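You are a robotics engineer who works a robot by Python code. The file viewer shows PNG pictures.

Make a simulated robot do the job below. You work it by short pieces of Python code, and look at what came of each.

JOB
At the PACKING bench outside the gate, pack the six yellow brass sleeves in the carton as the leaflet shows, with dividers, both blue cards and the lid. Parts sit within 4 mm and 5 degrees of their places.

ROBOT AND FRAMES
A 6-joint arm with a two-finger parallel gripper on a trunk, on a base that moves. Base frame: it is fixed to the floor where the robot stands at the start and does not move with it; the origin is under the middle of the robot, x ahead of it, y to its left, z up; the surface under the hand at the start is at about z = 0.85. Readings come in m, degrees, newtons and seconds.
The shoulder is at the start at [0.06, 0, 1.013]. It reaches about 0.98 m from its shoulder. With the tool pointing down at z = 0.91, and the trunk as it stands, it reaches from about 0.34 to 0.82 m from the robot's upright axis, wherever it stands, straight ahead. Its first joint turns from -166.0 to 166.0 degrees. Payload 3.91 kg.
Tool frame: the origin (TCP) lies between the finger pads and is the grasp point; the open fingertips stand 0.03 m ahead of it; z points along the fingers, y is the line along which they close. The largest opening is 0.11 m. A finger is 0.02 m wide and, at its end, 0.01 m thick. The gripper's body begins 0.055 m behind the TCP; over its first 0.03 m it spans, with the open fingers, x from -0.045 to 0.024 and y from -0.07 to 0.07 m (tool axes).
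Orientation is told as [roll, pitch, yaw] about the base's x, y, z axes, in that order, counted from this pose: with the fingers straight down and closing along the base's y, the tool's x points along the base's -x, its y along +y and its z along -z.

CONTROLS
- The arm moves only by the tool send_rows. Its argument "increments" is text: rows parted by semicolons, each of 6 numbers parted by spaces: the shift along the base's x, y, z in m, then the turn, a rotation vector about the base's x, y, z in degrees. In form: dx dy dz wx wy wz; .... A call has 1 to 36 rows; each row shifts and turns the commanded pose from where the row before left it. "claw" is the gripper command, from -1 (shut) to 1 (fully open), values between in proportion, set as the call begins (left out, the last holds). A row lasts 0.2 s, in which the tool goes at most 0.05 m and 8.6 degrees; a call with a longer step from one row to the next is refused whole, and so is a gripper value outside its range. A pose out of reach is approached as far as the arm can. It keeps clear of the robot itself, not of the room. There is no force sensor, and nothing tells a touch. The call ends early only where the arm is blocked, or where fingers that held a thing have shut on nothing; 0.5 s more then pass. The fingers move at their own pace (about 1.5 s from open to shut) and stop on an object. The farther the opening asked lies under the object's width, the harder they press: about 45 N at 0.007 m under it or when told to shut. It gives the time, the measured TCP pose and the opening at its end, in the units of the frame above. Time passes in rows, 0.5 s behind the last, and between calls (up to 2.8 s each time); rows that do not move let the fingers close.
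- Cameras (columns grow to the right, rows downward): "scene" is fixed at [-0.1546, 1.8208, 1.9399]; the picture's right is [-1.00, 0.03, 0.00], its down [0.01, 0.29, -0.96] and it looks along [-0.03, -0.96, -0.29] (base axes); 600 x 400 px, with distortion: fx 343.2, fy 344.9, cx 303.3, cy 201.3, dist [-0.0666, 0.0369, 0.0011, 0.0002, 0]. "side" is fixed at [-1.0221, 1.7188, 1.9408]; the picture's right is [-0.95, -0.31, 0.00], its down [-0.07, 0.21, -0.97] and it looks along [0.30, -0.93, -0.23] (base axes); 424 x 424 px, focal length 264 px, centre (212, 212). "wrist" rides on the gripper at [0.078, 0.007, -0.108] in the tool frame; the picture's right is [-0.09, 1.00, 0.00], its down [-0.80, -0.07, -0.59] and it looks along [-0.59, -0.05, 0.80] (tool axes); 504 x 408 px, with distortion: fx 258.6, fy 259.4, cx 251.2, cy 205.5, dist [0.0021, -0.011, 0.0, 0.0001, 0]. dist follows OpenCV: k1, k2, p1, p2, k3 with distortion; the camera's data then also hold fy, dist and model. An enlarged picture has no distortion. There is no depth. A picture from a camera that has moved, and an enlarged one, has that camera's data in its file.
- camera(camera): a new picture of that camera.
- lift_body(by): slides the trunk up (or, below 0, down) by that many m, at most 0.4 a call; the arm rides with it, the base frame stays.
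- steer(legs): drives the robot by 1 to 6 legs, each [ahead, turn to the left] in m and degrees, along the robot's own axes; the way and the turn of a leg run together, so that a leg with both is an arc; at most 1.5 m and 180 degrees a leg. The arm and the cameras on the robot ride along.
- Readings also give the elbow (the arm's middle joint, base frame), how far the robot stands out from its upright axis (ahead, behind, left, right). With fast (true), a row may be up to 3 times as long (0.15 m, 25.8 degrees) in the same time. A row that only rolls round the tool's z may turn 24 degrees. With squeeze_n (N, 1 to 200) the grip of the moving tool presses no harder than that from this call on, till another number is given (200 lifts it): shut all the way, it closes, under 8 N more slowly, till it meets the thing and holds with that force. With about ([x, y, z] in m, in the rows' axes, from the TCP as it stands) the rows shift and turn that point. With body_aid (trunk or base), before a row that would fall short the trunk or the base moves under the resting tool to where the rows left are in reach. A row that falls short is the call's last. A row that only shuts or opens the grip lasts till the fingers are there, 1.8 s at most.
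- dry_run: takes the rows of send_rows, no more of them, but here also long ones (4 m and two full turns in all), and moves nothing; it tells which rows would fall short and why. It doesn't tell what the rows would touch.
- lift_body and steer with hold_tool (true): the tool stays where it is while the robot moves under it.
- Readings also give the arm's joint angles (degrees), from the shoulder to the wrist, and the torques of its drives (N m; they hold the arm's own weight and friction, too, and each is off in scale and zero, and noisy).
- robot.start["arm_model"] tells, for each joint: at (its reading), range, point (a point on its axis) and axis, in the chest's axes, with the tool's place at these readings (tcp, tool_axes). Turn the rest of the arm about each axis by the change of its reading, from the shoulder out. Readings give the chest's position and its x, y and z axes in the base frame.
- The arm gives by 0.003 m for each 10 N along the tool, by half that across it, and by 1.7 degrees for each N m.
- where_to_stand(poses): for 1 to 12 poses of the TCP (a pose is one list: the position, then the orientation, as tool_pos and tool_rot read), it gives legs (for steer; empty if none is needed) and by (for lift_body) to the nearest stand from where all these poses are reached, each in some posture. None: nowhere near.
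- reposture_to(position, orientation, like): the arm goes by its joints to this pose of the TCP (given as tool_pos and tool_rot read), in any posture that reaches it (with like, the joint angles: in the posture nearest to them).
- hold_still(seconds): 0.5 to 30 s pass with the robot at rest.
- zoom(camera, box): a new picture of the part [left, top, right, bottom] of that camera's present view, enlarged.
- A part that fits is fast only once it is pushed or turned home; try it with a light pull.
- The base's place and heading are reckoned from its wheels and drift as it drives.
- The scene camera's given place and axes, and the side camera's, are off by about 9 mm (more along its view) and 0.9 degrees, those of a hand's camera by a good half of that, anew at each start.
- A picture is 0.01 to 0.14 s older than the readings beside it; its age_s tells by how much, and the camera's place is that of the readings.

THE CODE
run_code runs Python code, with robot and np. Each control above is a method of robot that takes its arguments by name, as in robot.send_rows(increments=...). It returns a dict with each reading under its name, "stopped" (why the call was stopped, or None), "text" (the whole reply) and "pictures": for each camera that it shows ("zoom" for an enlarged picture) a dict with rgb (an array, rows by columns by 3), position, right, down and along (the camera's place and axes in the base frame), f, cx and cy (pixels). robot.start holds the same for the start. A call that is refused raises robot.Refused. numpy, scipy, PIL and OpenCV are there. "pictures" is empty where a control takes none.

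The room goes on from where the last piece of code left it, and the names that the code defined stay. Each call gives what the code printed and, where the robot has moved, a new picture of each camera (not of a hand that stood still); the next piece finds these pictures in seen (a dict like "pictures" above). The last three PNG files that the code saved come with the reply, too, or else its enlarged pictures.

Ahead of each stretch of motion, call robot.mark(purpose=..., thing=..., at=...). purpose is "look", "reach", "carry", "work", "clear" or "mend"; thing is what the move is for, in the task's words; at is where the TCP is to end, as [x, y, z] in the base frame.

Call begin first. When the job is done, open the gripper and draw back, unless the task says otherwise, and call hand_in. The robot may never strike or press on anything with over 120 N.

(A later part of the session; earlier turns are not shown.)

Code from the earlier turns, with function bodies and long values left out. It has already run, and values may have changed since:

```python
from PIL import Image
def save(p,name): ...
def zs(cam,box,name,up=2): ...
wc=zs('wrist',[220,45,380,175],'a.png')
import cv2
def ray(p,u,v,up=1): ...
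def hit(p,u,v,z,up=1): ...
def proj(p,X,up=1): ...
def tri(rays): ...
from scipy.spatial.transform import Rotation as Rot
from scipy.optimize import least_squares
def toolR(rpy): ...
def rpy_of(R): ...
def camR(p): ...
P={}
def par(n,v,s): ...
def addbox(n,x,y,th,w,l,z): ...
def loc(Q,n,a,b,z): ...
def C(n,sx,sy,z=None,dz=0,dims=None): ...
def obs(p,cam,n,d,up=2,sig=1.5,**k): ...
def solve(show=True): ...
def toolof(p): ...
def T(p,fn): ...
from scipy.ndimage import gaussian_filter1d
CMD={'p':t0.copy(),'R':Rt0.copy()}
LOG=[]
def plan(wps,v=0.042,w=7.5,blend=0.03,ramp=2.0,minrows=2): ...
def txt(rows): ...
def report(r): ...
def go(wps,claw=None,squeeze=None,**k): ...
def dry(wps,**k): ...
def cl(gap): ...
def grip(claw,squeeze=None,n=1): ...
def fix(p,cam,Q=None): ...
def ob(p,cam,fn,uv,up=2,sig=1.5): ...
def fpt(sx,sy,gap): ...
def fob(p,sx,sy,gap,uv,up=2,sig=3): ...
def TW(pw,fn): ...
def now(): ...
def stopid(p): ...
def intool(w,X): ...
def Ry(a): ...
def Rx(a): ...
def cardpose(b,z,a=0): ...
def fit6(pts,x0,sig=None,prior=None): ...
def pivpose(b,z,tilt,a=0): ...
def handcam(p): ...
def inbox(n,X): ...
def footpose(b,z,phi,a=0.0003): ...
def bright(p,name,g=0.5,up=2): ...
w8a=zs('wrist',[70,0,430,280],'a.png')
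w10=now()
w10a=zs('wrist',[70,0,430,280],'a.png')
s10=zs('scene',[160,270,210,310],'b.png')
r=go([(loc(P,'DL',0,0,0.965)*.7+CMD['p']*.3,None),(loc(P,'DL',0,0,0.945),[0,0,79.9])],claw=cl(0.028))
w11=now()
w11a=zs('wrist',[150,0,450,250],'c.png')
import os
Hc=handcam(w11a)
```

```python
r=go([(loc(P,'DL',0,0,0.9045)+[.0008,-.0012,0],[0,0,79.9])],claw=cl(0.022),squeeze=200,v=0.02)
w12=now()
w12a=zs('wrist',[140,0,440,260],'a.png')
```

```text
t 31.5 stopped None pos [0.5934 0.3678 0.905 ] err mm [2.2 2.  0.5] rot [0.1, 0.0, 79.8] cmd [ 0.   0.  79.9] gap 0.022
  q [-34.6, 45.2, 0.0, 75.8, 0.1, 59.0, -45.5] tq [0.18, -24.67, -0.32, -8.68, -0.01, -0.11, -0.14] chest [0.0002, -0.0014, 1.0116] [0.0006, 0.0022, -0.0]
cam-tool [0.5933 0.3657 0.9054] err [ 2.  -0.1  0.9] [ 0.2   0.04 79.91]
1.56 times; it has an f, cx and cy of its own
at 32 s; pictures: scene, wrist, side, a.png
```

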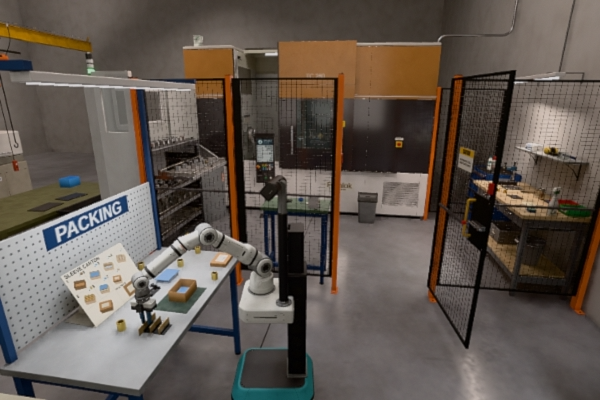

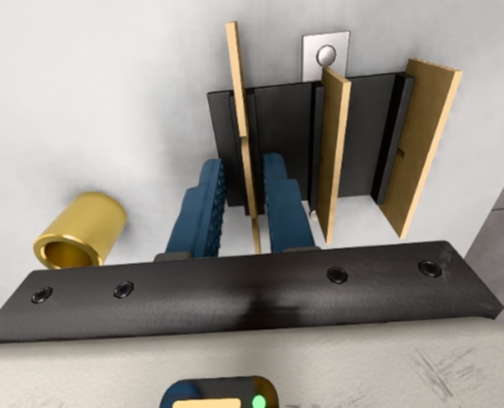

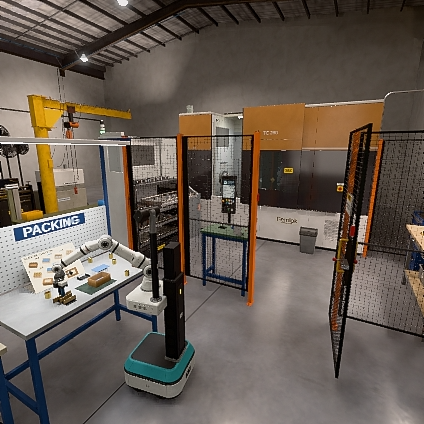

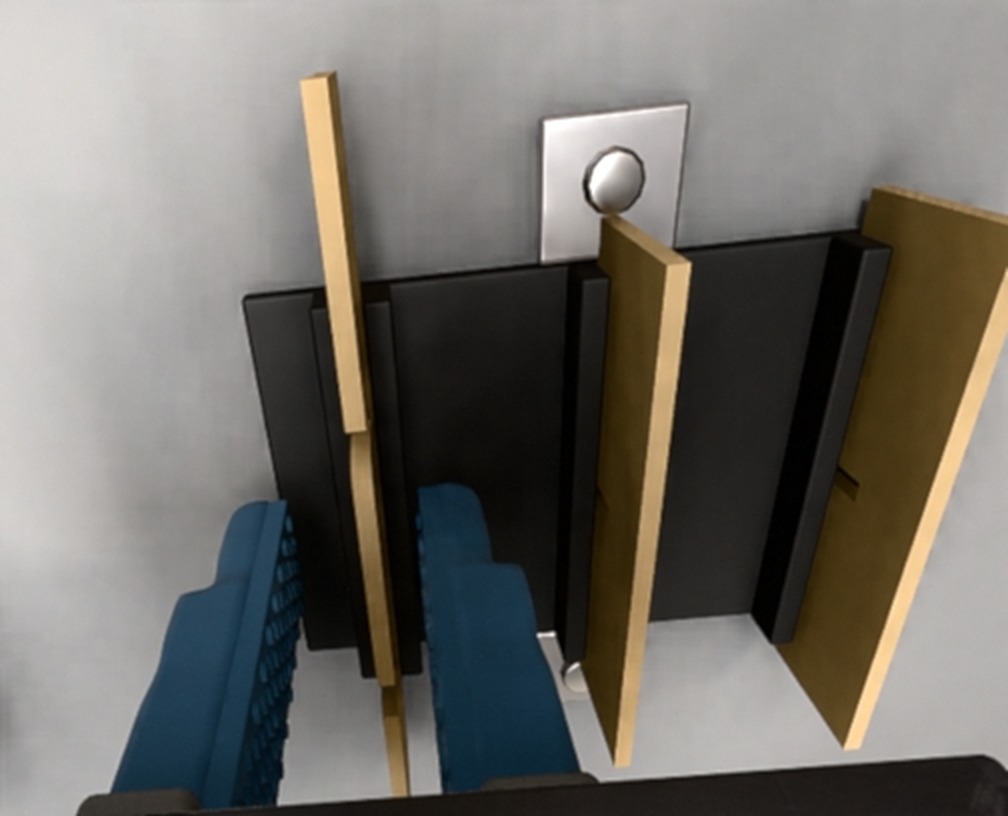

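```python
ob(w12a,'wrist',C('DL',0,-1),(314,80));ob(w12a,'wrist',C('D1',0,-1),(679,263));ob(w12a,'wrist',C('D1',0,1),(622,766));ob(w12a,'wrist',C('D1',0,-1,z='Dbot'),(611,216))
ob(w12a,'wrist',C('D2',0,1,dims='D1'),(852,749));ob(w12a,'wrist',C('D2',0,-1,dims='D1',z='Dbot'),(882,187))
solve(False)
print(fix(w12,'wrist')['tp']-CMD['p'],intool(w12,[C('DL',0,1)(P),C('DL',0,-1)(P)]))
AM=robot.start['arm_model']; JI=[0,1,3,4,5,6]
CH={'p':np.array([0.0001,-0.0015,1.0116]),'R':np.eye(3)}
def fk(q):
    p=np.array(AM['tcp']);R=np.array(AM['tool_axes']).T
    for j,a in reversed(list(zip(JI,q))):
        ax=np.array(AM['axis'][j]);ax=ax/np.linalg.norm(ax);pt=np.array(AM['point'][j]);M=Rot.from_rotvec(ax*np.radians(a-AM['at'][j])).as_matrix()
        p=pt+M@(p-pt);R=M@R
    return CH['p']+CH['R']@p,CH['R']@R
def ik(p,R,q0):
    def f(q):
        a,b=fk(q); return np.r_[(a-p)*1000,Rot.from_matrix(b@R.T).as_rotvec(degrees=True)*4]
    s=least_squares(f,q0); return s.x
qs=lambda r:np.array(r['joint angles'])[JI]
prev=qs(robot.start)
for c,r_ in LOG:
    qc=ik(c['p'],c['R'],qs(r_)); print(r_['time_s'],'dq',np.round(qc-prev,2),'err',np.round(qs(r_)-qc,2),'fk-cmd',np.round((fk(qs(r_))[0]-c['p'])*1e3,1),'read',np.round((r_['tool_pos']-c['p'])*1e3,1)); prev=qc
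```

```text
rms 0.642003845904459 [(66, array([-2.7657, -0.6929]))]
[0.0022 0.0002 0.0007] [[-0.0713  0.0031  0.0127]
 [ 0.0706  0.003   0.0128]]
3.1 dq [ -8.48  46.85 -34.93  -0.   -11.91 -71.52] err [ 0.18  0.25 -0.77  0.    0.71 -0.08] fk-cmd [ 1.7 -1.8  1.9] read [1.2 0.2 1.8]
4.5 dq [ 0.08  4.16  5.02 -0.   -9.18 -0.18] err [-0.1   0.18 -0.09  0.01  0.1   0.4 ] fk-cmd [-0.4  1.2 -1.6] read [-0.5  3.1 -0.8]
6.7 dq [ 0.15  0.05 -0.43  0.    0.38 -0.15] err [ 0.05  0.44 -0.65  0.01  0.51 -0.15] fk-cmd [ 1.4 -0.3 -1.2] read [1.5 2.3 0.8]
9.0 dq [  7.94 -35.05  44.34  40.58  -7.17 -35.52] err [ 0.   -0.02  0.21  0.12 -0.12 -0.03] fk-cmd [-0.9  0.1 -1. ] read [-1.3  0.8 -0.9]
12.0 dq [  8.35  -6.94  -5.85 -20.97  22.07 -18.57] err [ 0.16 -0.08  0.06 -0.11  0.01  0.04] fk-cmd [-0.6 -1.4  0.1] read [ 0.   0.5 -0.1]
14.4 dq [-12.97  -0.57  11.7   -9.1  -19.69  13.57] err [ 0.23 -0.01  0.06  0.29  0.   -0.54] fk-cmd [-0.1 -0.7 -0.2] read [-1.1  1.1  0.6]
17.0 dq [-31.15   8.14   5.26 -45.87  -2.04  62.77] err [-0.02  0.06  0.01 -0.15 -0.16 -0.01] fk-cmd [ 0.5  0.4 -0.4] read [ 0.7  1.6 -0.2]
17.5 dq [-0. -0.  0.  0.  0. -0.] err [-0.02  0.16  0.01 -0.15 -0.16 -0.01] fk-cmd [ 0.4  0.3 -1. ] read [ 0.8  1.6 -0.4]
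19.4 dq [ 23.21  -5.18  -0.14  35.35  -8.87 -48.57] err [ 0.06  0.04  0.04  0.01  0.02 -0.23] fk-cmd [-0.3 -0.5 -0.5] read [-0.   1.7  1.5]
20.9 dq [ 0.02  5.32  2.57 -0.   -7.88 -0.02] err [ 0.14  0.02 -0.12 -0.09  0.2  -0.21] fk-cmd [ 0.5 -1.   0.4] read [ 0.8 -0.4  0.3]
22.0 dq [-0. -0.  0.  0.  0.  0.] err [ 0.14  0.02 -0.02 -0.09 -0.   -0.21] fk-cmd [ 0.4 -1.1 -0. ] read [ 1.1 -0.3 -0.2]
24.3 dq [  4.14   7.77 -12.34   0.     4.57  25.26] err [ 0.    0.15 -0.18  0.01  0.13 -0.17] fk-cmd [ 0.8  0.1 -0.3] read [0.8 1.8 1.6]
24.9 dq [-0. -0.  0. -0.  0.  0.] err [ 0.    0.25 -0.18 -0.09  0.03 -0.17] fk-cmd [ 1.  -0.1 -1.1] read [-0.   1.9 -0.3]
26.1 dq [ 0.   -5.22 -2.87  0.    8.09 -0.  ] err [ 0.    0.17 -0.21  0.01  0.04 -0.17] fk-cmd [ 1.3  0.2 -0.2] read [1.4 0.8 0.6]
29.0 dq [-25.39  26.54 -41.37   0.    14.83  27.13] err [-0.1   0.03  0.16  0.1  -0.2  -0.  ] fk-cmd [-1.1  1.1 -1.3] read [-0.6  2.1  0. ]
31.5 dq [ 0.13  2.49  2.07 -0.   -4.57 -0.13] err [ 0.07  0.24 -0.32  0.1   0.07 -0.27] fk-cmd [ 1.3  0.4 -0.9] read [2.2 2.  0.5]
at 32 s; pictures: none, as the robot has not moved
```

```python
r=go([(CMD['p']+np.array([-.985,.175,0])*0.0013,None)])
w13a=zs('wrist',[140,0,440,260],'a.png')
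```

```text
t 32.2 stopped None pos [0.5913 0.3679 0.9043] err mm [ 1.4  1.9 -0.2] rot [0.1, 0.0, 79.8] cmd [ 0.   0.  79.9] gap 0.022
  q [-34.7, 45.0, 0.0, 76.2, 0.1, 58.9, -45.4] tq [-0.18, -24.55, -0.3, -8.83, -0.02, 0.0, -0.08] chest [0.0001, -0.0014, 1.0116] [0.0006, 0.0022, -0.0]
1.56 times; it has an f, cx and cy of its own
at 32 s; pictures: scene, wrist, side, a.png
```

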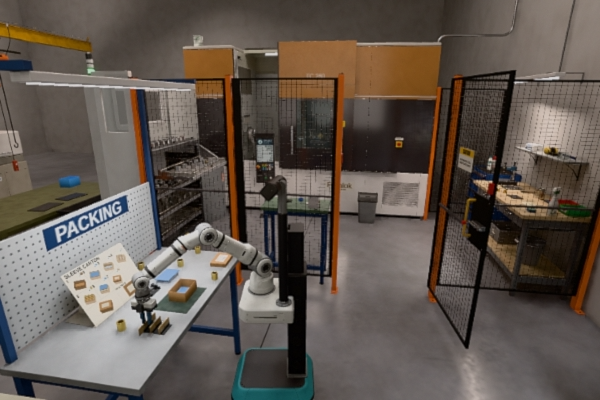

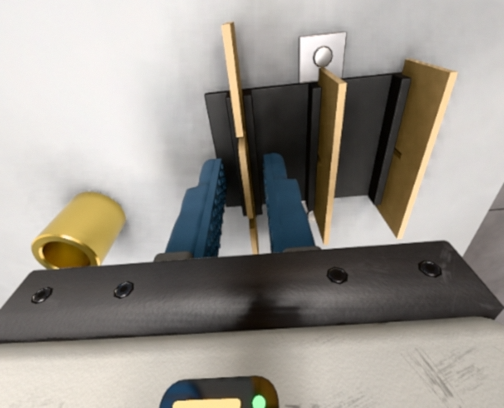

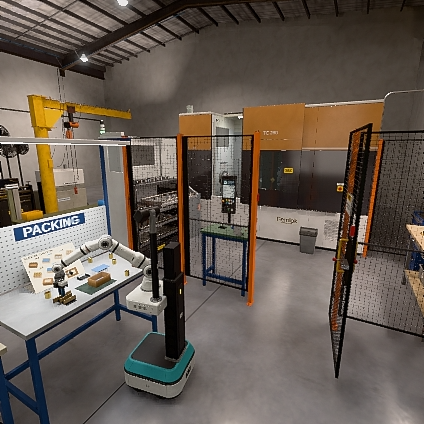

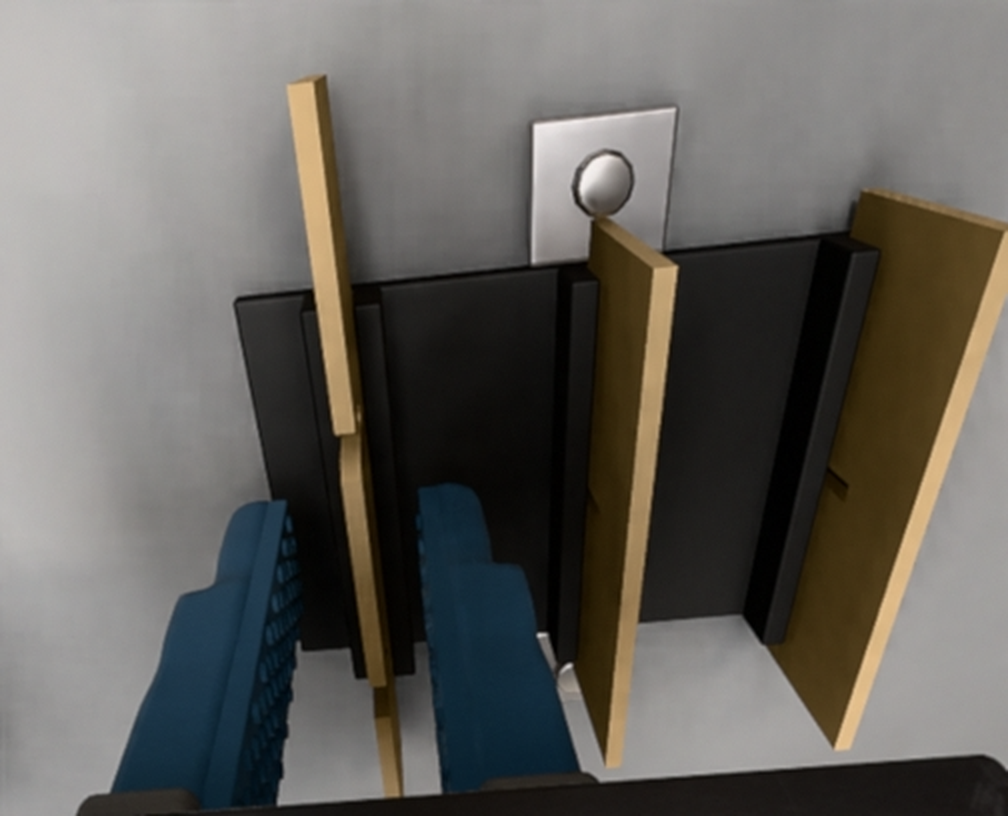

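```python
r=go([(CMD['p']+np.array([-.985,.175,0])*0.0008,None)],claw=-1,squeeze=40,minrows=3)
assert 0.0003<r['finger_gap']<0.005 or True
w14a=zs('wrist',[140,0,440,260],'a.png')
if r['finger_gap']<0.005:
    yC=np.degrees(P['c_th'])+90
    robot.mark(purpose='carry',thing='long divider',at=loc(P,'c',0,0,0.908).tolist())
    p0=CMD['p'].copy()
    r=go([(p0+[0,0,0.03],None),(p0+[0,0,0.085],None),(loc(P,'c',0,0.02,0.992),[0,0,yC]),(loc(P,'c',0,0,0.975),None)],v=0.035,blend=0.025,ramp=2.5)
    w15a=zs('wrist',[70,0,430,280],'b.png'); d15=zs('side',[76,254,120,298],'c.png')
```

```text
t 33.6 stopped None pos [0.5899 0.367  0.9039] err mm [ 0.8  0.8 -0.6] rot [0.2, 0.0, 79.9] cmd [ 0.   0.  79.9] gap 0.0017
  q [-34.7, 44.9, 0.0, 76.4, 0.1, 58.8, -45.3] tq [0.16, -23.84, -0.36, -8.65, -0.06, 0.02, -0.12] chest [0.0001, -0.0014, 1.0116] [0.0006, 0.0022, -0.0]
1.56 times; it has an f, cx and cy of its own
t 36.7 stopped None pos [0.5037 0.0754 0.9733] err mm [-0.6  3.6 -1.7] rot [-0.1, -0.2, 81.5] cmd [ 0.    0.   81.63] gap 0.0017
  q [-9.5, 15.4, 0.0, 114.7, 0.1, 49.8, -72.0] tq [-0.46, -14.4, -0.31, -8.69, -0.08, -0.02, -0.06] chest [0.0001, -0.0015, 1.0116] [0.0006, 0.0022, -0.0]
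1.38 times; it has an f, cx and cy of its own
9.64 times; it has an f, cx and cy of its own
at 37 s; pictures: scene, wrist, side, a.png, b.png, c.png
```

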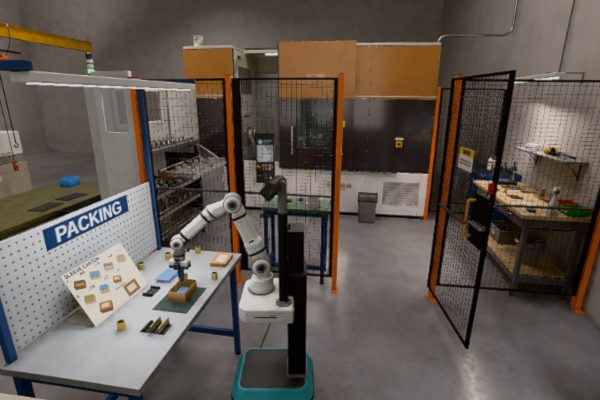

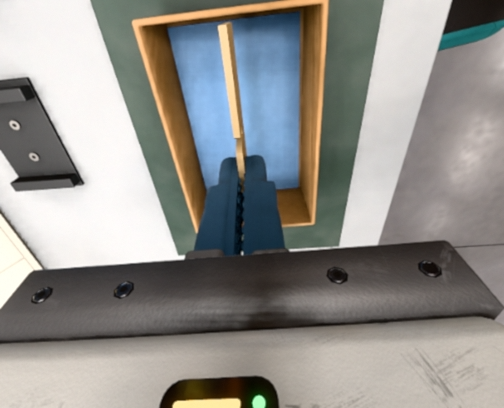

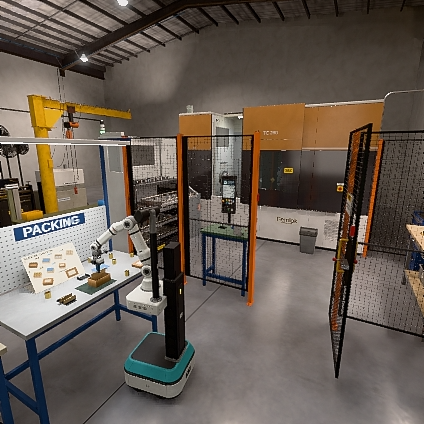

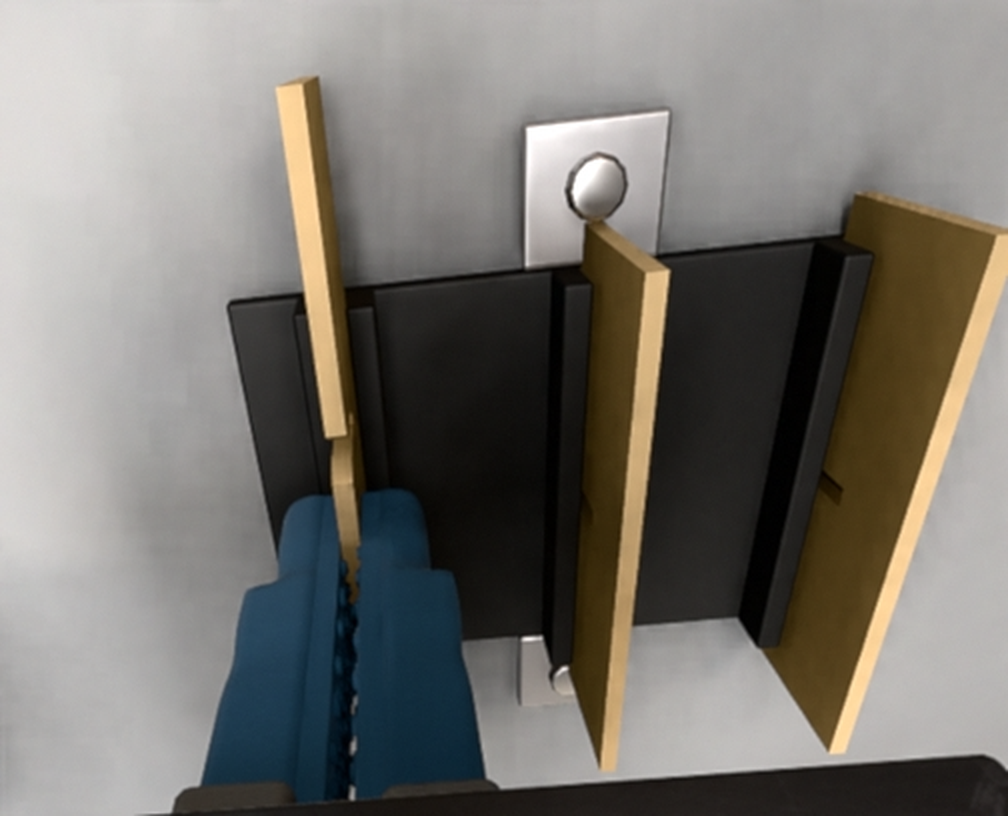

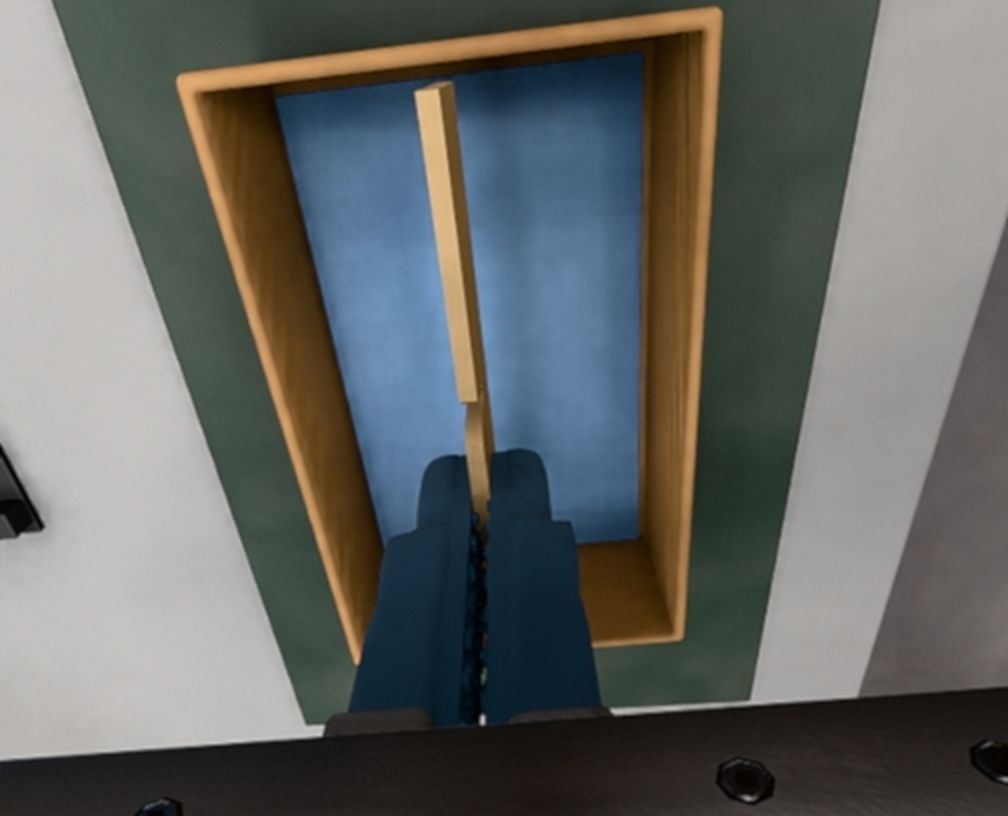

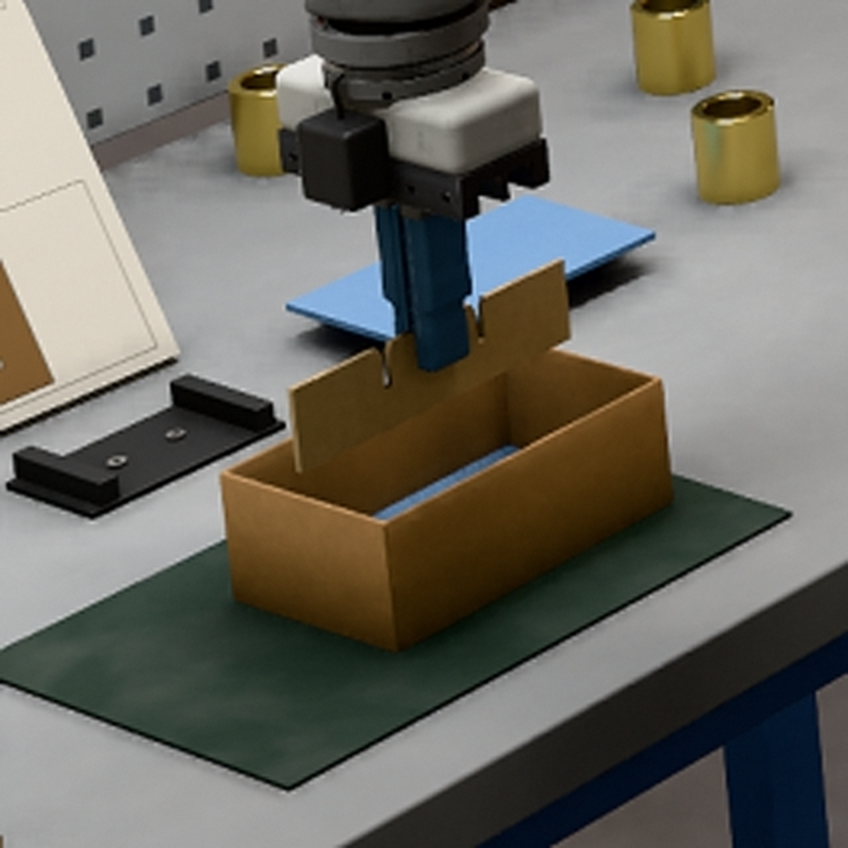

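```python
from scipy.ndimage import map_coordinates
from scipy.spatial import ConvexHull
def samp(im,uv): return np.stack([map_coordinates(im[...,k].astype(float),[uv[...,1],uv[...,0]],order=1,mode='nearest') for k in range(3)],-1)
def is_or(c): return (c[...,0]>1.5*c[...,2])&(c[...,0]>1.1*c[...,1])&(c[...,0]>45)
def is_bg(c): return ((c[...,1]>c[...,2]+1)&(c[...,1]>c[...,0]+3))|((c.min(-1)>70)&(c.max(-1)-c.min(-1)<14))
def edge_at(im,u,n,rng,fin,fout):
    t=np.arange(-rng-4,rng+4.01,.25); uv=u+t[:,None]*n
    if uv.min()<1 or uv[:,0].max()>im.shape[1]-2 or uv[:,1].max()>im.shape[0]-2: return None
    c=samp(im,uv); g=np.linalg.norm(gaussian_filter1d(c,2.5,axis=0,order=1),axis=1)
    ok=np.zeros(len(t),bool); ok[12:-12]=fin(c[2:-22])&fout(c[24:]); g2=g*ok
    i=g2.argmax()
    if g2[i]<1 or g[i]<g[i-1] or g[i]<g[i+1]: return None
    d=(g[i-1]-g[i+1])/(2*(g[i-1]-2*g[i]+g[i+1])-1e-9); return u+(t[i]+d*.25)*n
def silfit(q,x0,dims,rng=8,prior=(.01,.01,.002,5,1e-5,1e-5),name=None,fin=is_or,fout=is_bg):
    """box by its outline: x,y,ztop,yaw(deg),dw,dl"""
    x0=np.r_[x0,0,0].astype(float); x=x0.copy()
    def corners(x):
        c,s=np.cos(np.radians(x[3])),np.sin(np.radians(x[3])); w=(dims[0]+x[4])/2;l=(dims[1]+x[5])/2
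        return np.array([[x[0]+c*a*w-s*b*l,x[1]+s*a*w+c*b*l,x[2]-h] for h in(0,dims[2]) for a,b in((-1,-1),(1,-1),(1,1),(-1,1))])
    for it,rg in enumerate((rng,4,2)):
        uv=proj(q,corners(x)); hv=ConvexHull(uv).vertices; cen=uv.mean(0); E=[]
        for i,j in zip(hv,np.roll(hv,-1)):
            d=uv[j]-uv[i];Ln=np.linalg.norm(d);n=np.array([d[1],-d[0]])/Ln
            if n@(uv[i]-cen)<0:n=-n
            for t in np.arange(6,Ln-6,4):
                e=edge_at(q['rgb'],uv[i]+d*t/Ln,n,rg,fin,fout)
                if e is not None:E.append((i,j,*e))
        E=np.array(E);I=E[:,0].astype(int);J=E[:,1].astype(int)
        def res(x):
            uv=proj(q,corners(x));d=uv[J]-uv[I];e=E[:,2:]-uv[I]
            return np.r_[(d[:,0]*e[:,1]-d[:,1]*e[:,0])/np.linalg.norm(d,axis=1),(x-x0)/prior]
        s=least_squares(res,x,x_scale=[.001,.001,.001,.5,.001,.001],loss='soft_l1',f_scale=.5);x=s.x
    print('sil',x,'n',len(E),'med',np.median(np.abs(s.fun[:len(E)])).round(2),sorted(set(zip(I.tolist(),J.tolist()))))
    if name:
        im=cv2.resize(q['rgb'],None,fx=2,fy=2,interpolation=cv2.INTER_CUBIC)
        for e in E: cv2.circle(im,(int(e[2]*2+1),int(e[3]*2+1)),1,(255,0,0),-1)
        Image.fromarray(im).save(name)
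    return x
def raw(p): return fix(p,'hand')
def cx0(n='c'): return [P[n+'_x'],P[n+'_y'],P['box_z'],np.degrees(P[n+'_th'])]
for p in (w10a,w15a): silfit(raw(p),cx0(),(.1,.149,.0595),prior=(.01,.01,.002,5,1e-5,1e-2))
silfit(raw(w8a),cx0('k'),(.1,.149,.0595),prior=(.01,.01,.002,5,1e-5,1e-2));silfit(raw(wc),cx0('box'),(.1,.149,.0595),prior=(.01,.01,.002,5,1e-5,1e-2))
def toolinbox(p,pts=np.zeros((1,3)),name=None,x0=None,rng=8):
    q=raw(p); x=silfit(q,cx0() if x0 is None else x0,(.1,.1488,.0595),name=name,rng=rng); X=q['tp']+np.atleast_2d(pts)@q['tR'].T
    c,s=np.cos(np.radians(x[3])),np.sin(np.radians(x[3]));d=X-x[:3]
    out=np.c_[d[:,:2]@[c,s],d[:,:2]@[-s,c],d[:,2]]; print('yaw rel',np.round(rpy_of(q['tR'])-[0,0,x[3]],2),'in box mm (z from rim)',np.round(out*1000,2)); return out,x
Hc=handcam(w15a); e=[hit(Hc,u,v,.0117,2) for u,v in[(415,93),(437,90)]]+[hit(Hc,453,81,.049,2)];print(e)
toolinbox(w15a,[[0,0,0],[e[0][0],0,.049]],'a.png')
w15b=zs('wrist',[185,0,269,68],'b.png')
```

```text
sil [ 0.5052  0.0714  0.9129 -8.3183  0.     -0.0006] n 265 med 0.07 [(0, 3), (1, 0), (2, 1), (3, 2)]
sil [ 0.5039  0.073   0.9137 -8.4361  0.     -0.0004] n 220 med 0.05 [(0, 3), (1, 0), (2, 1), (3, 2)]
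sil [ 0.4279  0.086   0.9115 21.0441 -0.     -0.0002] n 263 med 0.13 [(0, 3), (1, 0), (2, 1), (3, 2)]
sil [ 0.5029  0.0714  0.9135 -8.3384 -0.      0.0002] n 216 med 0.07 [(1, 5), (2, 1), (3, 2), (4, 7), (5, 4), (7, 3)]
[array([ 0.0703, -0.0014,  0.0117]), array([0.0703, 0.0015, 0.0117]), array([0.0704, 0.0016, 0.049 ])]
sil [ 0.504   0.0731  0.9137 -8.4332  0.     -0.    ] n 220 med 0.05 [(0, 3), (1, 0), (2, 1), (3, 2)]
yaw rel [-0.01 -0.05 89.83] in box mm (z from rim) [[  0.09   1.86  60.57]
 [ -0.1  -68.36  11.51]]
5.96 times; it has an f, cx and cy of its own
at 37 s; pictures: a.png, b.png
```

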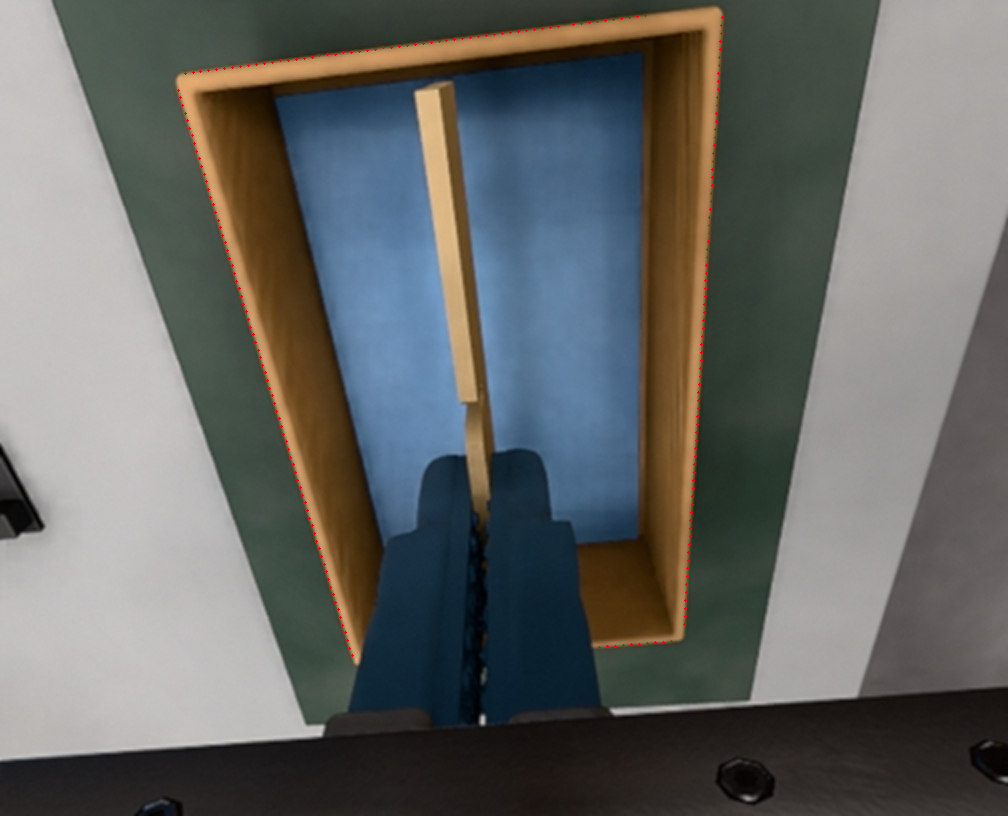

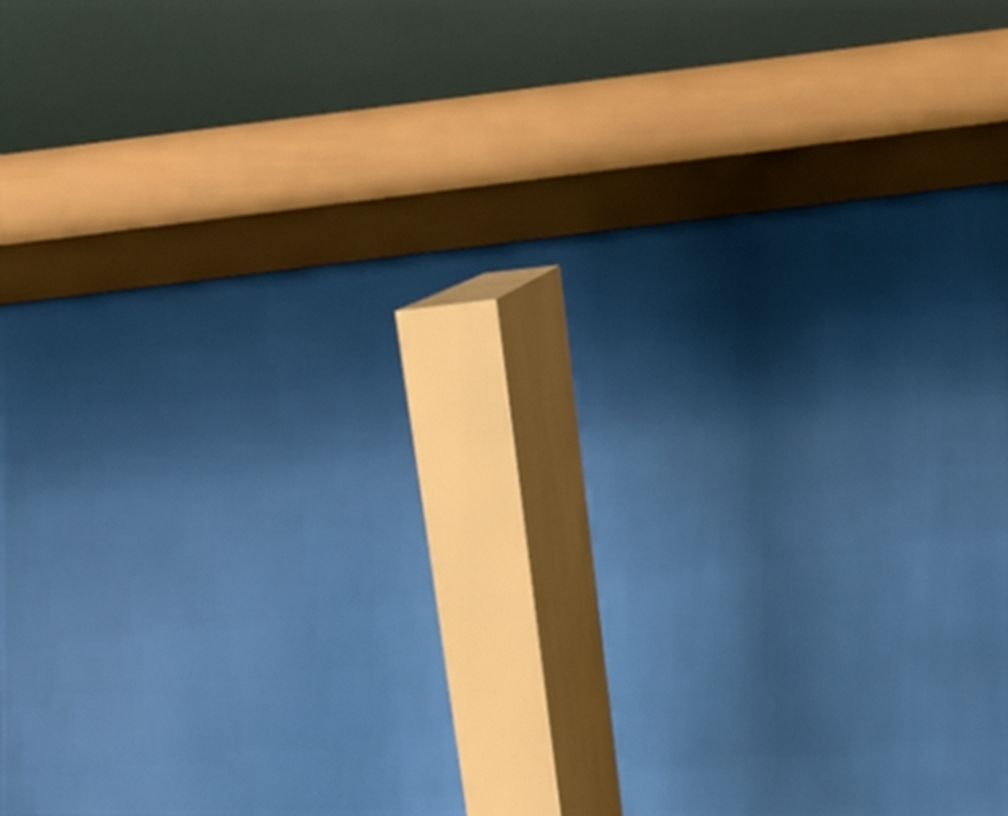

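```python
Hc=handcam(w15b); print([hit(Hc,u,v,z,2) for u,v,z in[(500,92,.0605),(500,184,.0605),(395,311,.0117),(497,299,.0117),(559,264,.049),(487,273,.049)]])
def bvec(a,b,z=0,n='c'):
    c,s=np.cos(P[n+'_th']),np.sin(P[n+'_th']); return np.array([c*a-s*b,s*a+c*b,z])
r=go([(CMD['p']+bvec(0,-.0022,-.007),[0,0,yC+.1])],v=0.01,minrows=3)
w16a=zs('wrist',[70,0,430,280],'a.png')
DLp=[[-.0007,0,0],[.0703,0,.049],[-.0717,0,.049]]
o,x=toolinbox(w16a,DLp)
```

```text
[array([ 0.0762, -0.0006,  0.0605]), array([ 0.0732, -0.0011,  0.0605]), array([ 0.0704, -0.0014,  0.0117]), array([0.0704, 0.0018, 0.0117]), array([0.0704, 0.0017, 0.049 ]), array([ 0.0704, -0.0012,  0.049 ])]
t 37.7 stopped None pos [0.504  0.0712 0.9665] err mm [ 0.   1.6 -1.5] rot [0.1, -0.1, 81.9] cmd [ 0.    0.   81.73] gap 0.0017
  q [-9.1, 15.9, 0.0, 115.1, 0.1, 48.9, -72.9] tq [-0.47, -15.08, -0.25, -8.17, -0.04, -0.09, -0.15] chest [0.0001, -0.0015, 1.0116] [0.0006, 0.0022, -0.0]
1.38 times; it has an f, cx and cy of its own
sil [ 0.5043  0.0728  0.9138 -8.3207  0.     -0.    ] n 224 med 0.06 [(0, 3), (1, 5), (2, 1), (3, 2), (4, 0), (5, 4)]
yaw rel [ 0.02  0.02 90.32] in box mm (z from rim) [[  1.08  -0.9   54.48]
 [  1.46 -71.91   5.51]
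 [  0.66  70.09   5.46]]
at 38 s; pictures: scene, wrist, side, a.png
```

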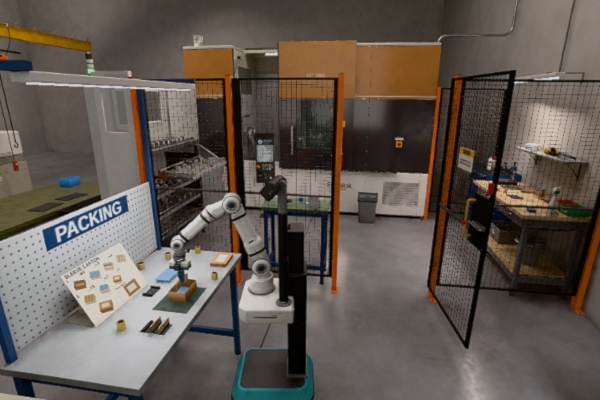

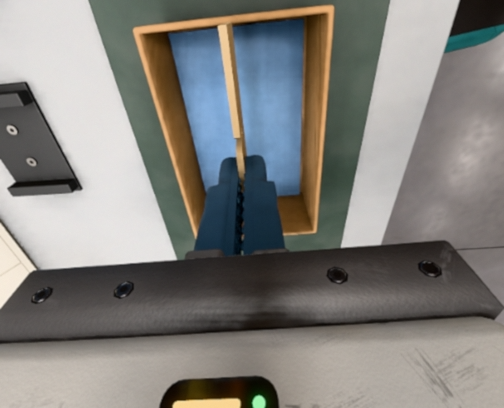

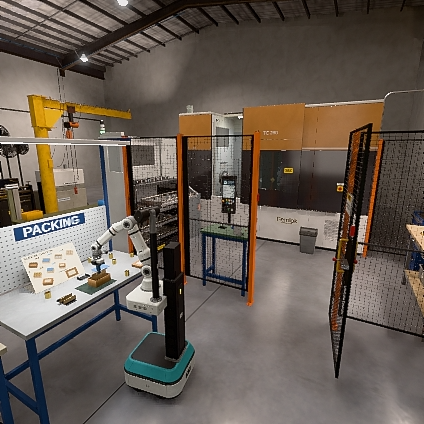

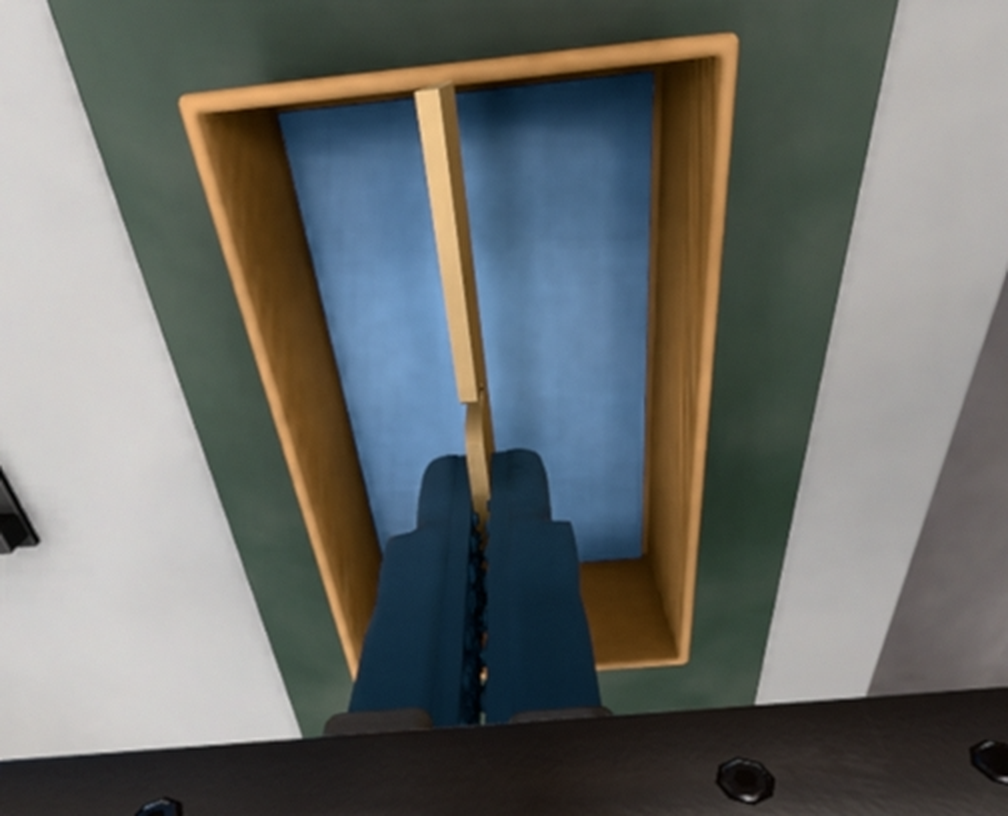

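```python
def toolinbox(p,pts=np.zeros((1,3)),name=None,x0=None,rng=8):
    q=raw(p); x=silfit(q,cx0() if x0 is None else x0,(.1,.1485,.0595),name=name,rng=rng); X=q['tp']+np.atleast_2d(pts)@q['tR'].T
    c,s=np.cos(np.radians(x[3])),np.sin(np.radians(x[3]));d=X-x[:3]
    out=np.c_[d[:,:2]@[c,s],d[:,:2]@[-s,c],d[:,2]]; print('yaw rel',np.round(rpy_of(q['tR'])-[0,0,x[3]],2),'in box mm (z from rim)',np.round(out*1000,2)); return out,x
r=go([(CMD['p']+bvec(-.0005,.0006,-.0035),None)],v=0.01,minrows=2,ramp=1)
w17a=zs('wrist',[70,0,430,280],'a.png')
DLp=[[-.00035,0,0],[.0704,0,.049],[-.0711,0,.049]]
o,x=toolinbox(w17a,DLp)
w17b=zs('wrist',[185,0,269,68],'b.png')
```

```text
t 38.5 stopped None pos [0.5041 0.0721 0.9641] err mm [ 0.5  1.8 -0.4] rot [0.1, -0.1, 82.0] cmd [ 0.    0.   81.73] gap 0.0017
  q [-9.3, 16.2, 0.0, 115.4, 0.1, 48.3, -72.8] tq [0.05, -14.55, -0.23, -8.22, 0.02, 0.0, -0.11] chest [0.0002, -0.0014, 1.0116] [0.0006, 0.0022, -0.0]
1.38 times; it has an f, cx and cy of its own
sil [ 0.5043  0.0724  0.9136 -8.3932 -0.      0.    ] n 236 med 0.06 [(0, 3), (1, 0), (2, 1), (3, 2)]
yaw rel [-0.05 -0.04 90.35] in box mm (z from rim) [[  0.33   0.1   50.3 ]
 [  0.81 -70.61   1.25]
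 [ -0.06  70.89   1.35]]
5.96 times; it has an f, cx and cy of its own
at 38 s; pictures: scene, wrist, side, a.png, b.png
```

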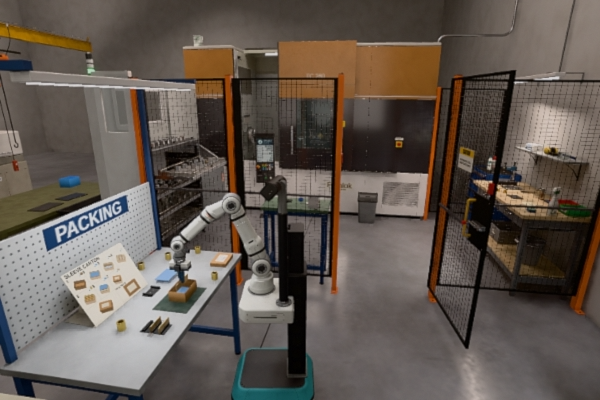

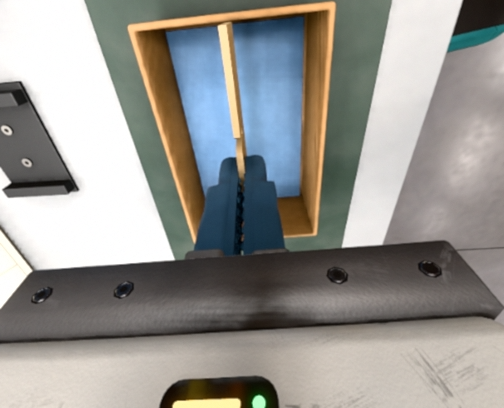

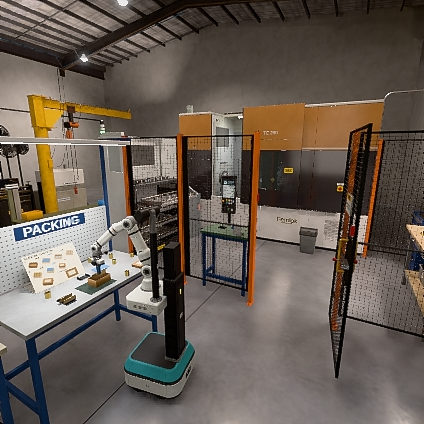

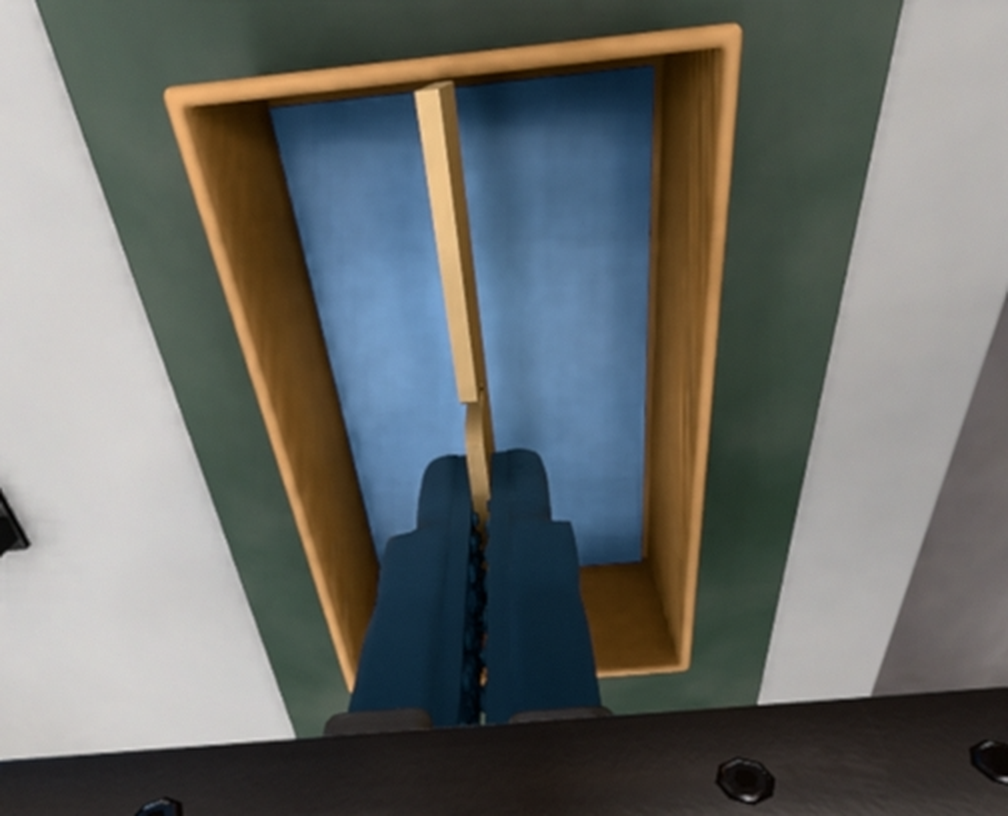

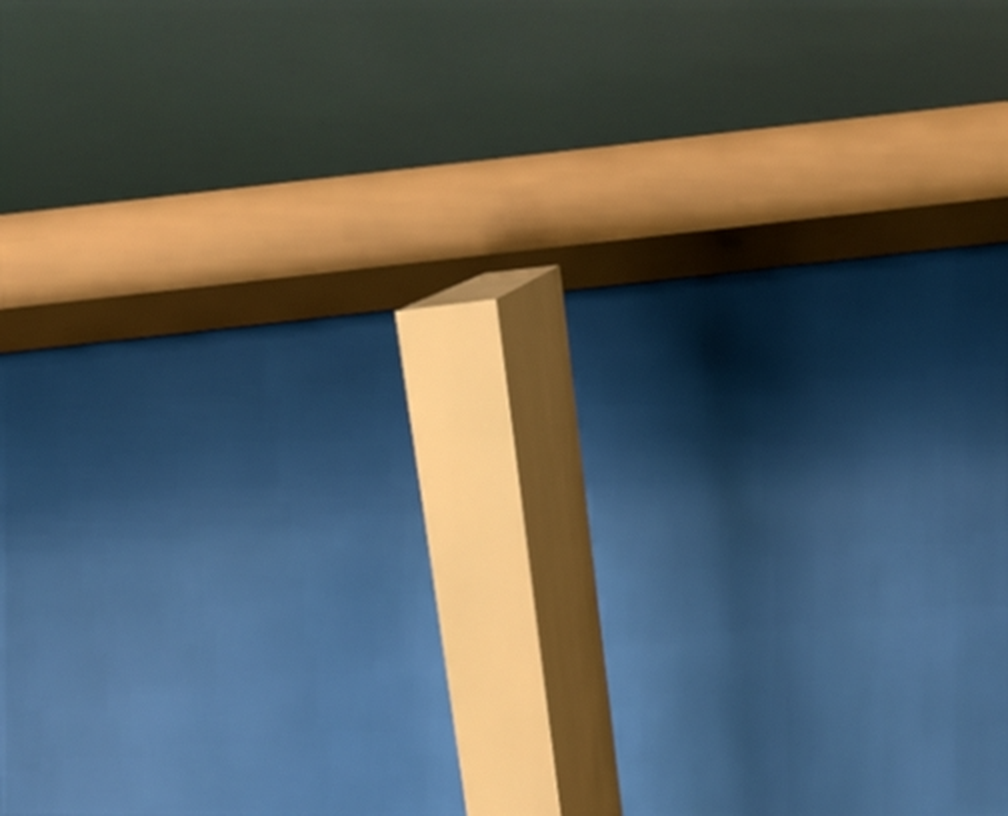

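```python
r=go([(CMD['p']+bvec(0,0,-.008),None)],v=0.005,minrows=2,ramp=1)
w18a=zs('wrist',[70,0,430,280],'a.png')
o,x=toolinbox(w18a,DLp)
w18b=zs('wrist',[185,0,269,68],'b.png'); d18=zs('side',[76,254,120,298],'c.png')
```

```text
t 39.3 stopped None pos [0.503  0.0712 0.9548] err mm [-0.6  0.9 -1.7] rot [0.1, -0.1, 82.0] cmd [ 0.    0.   81.73] gap 0.0017
  q [-9.1, 16.9, 0.0, 115.9, 0.1, 47.2, -72.9] tq [0.18, -14.83, -0.35, -7.92, -0.01, -0.09, -0.12] chest [0.0002, -0.0014, 1.0116] [0.0006, 0.0022, -0.0]
1.38 times; it has an f, cx and cy of its own
sil [ 0.5041  0.0718  0.9125 -8.3204 -0.      0.    ] n 243 med 0.05 [(0, 3), (1, 0), (2, 1), (3, 2)]
yaw rel [-0.09  0.   90.27] in box mm (z from rim) [[  0.55  -0.39  42.77]
 [  0.96 -71.15  -6.22]
 [  0.3   70.35  -6.23]]
5.96 times; it has an f, cx and cy of its own
9.64 times; it has an f, cx and cy of its own
at 39 s; pictures: scene, wrist, side, a.png, b.png, c.png
```

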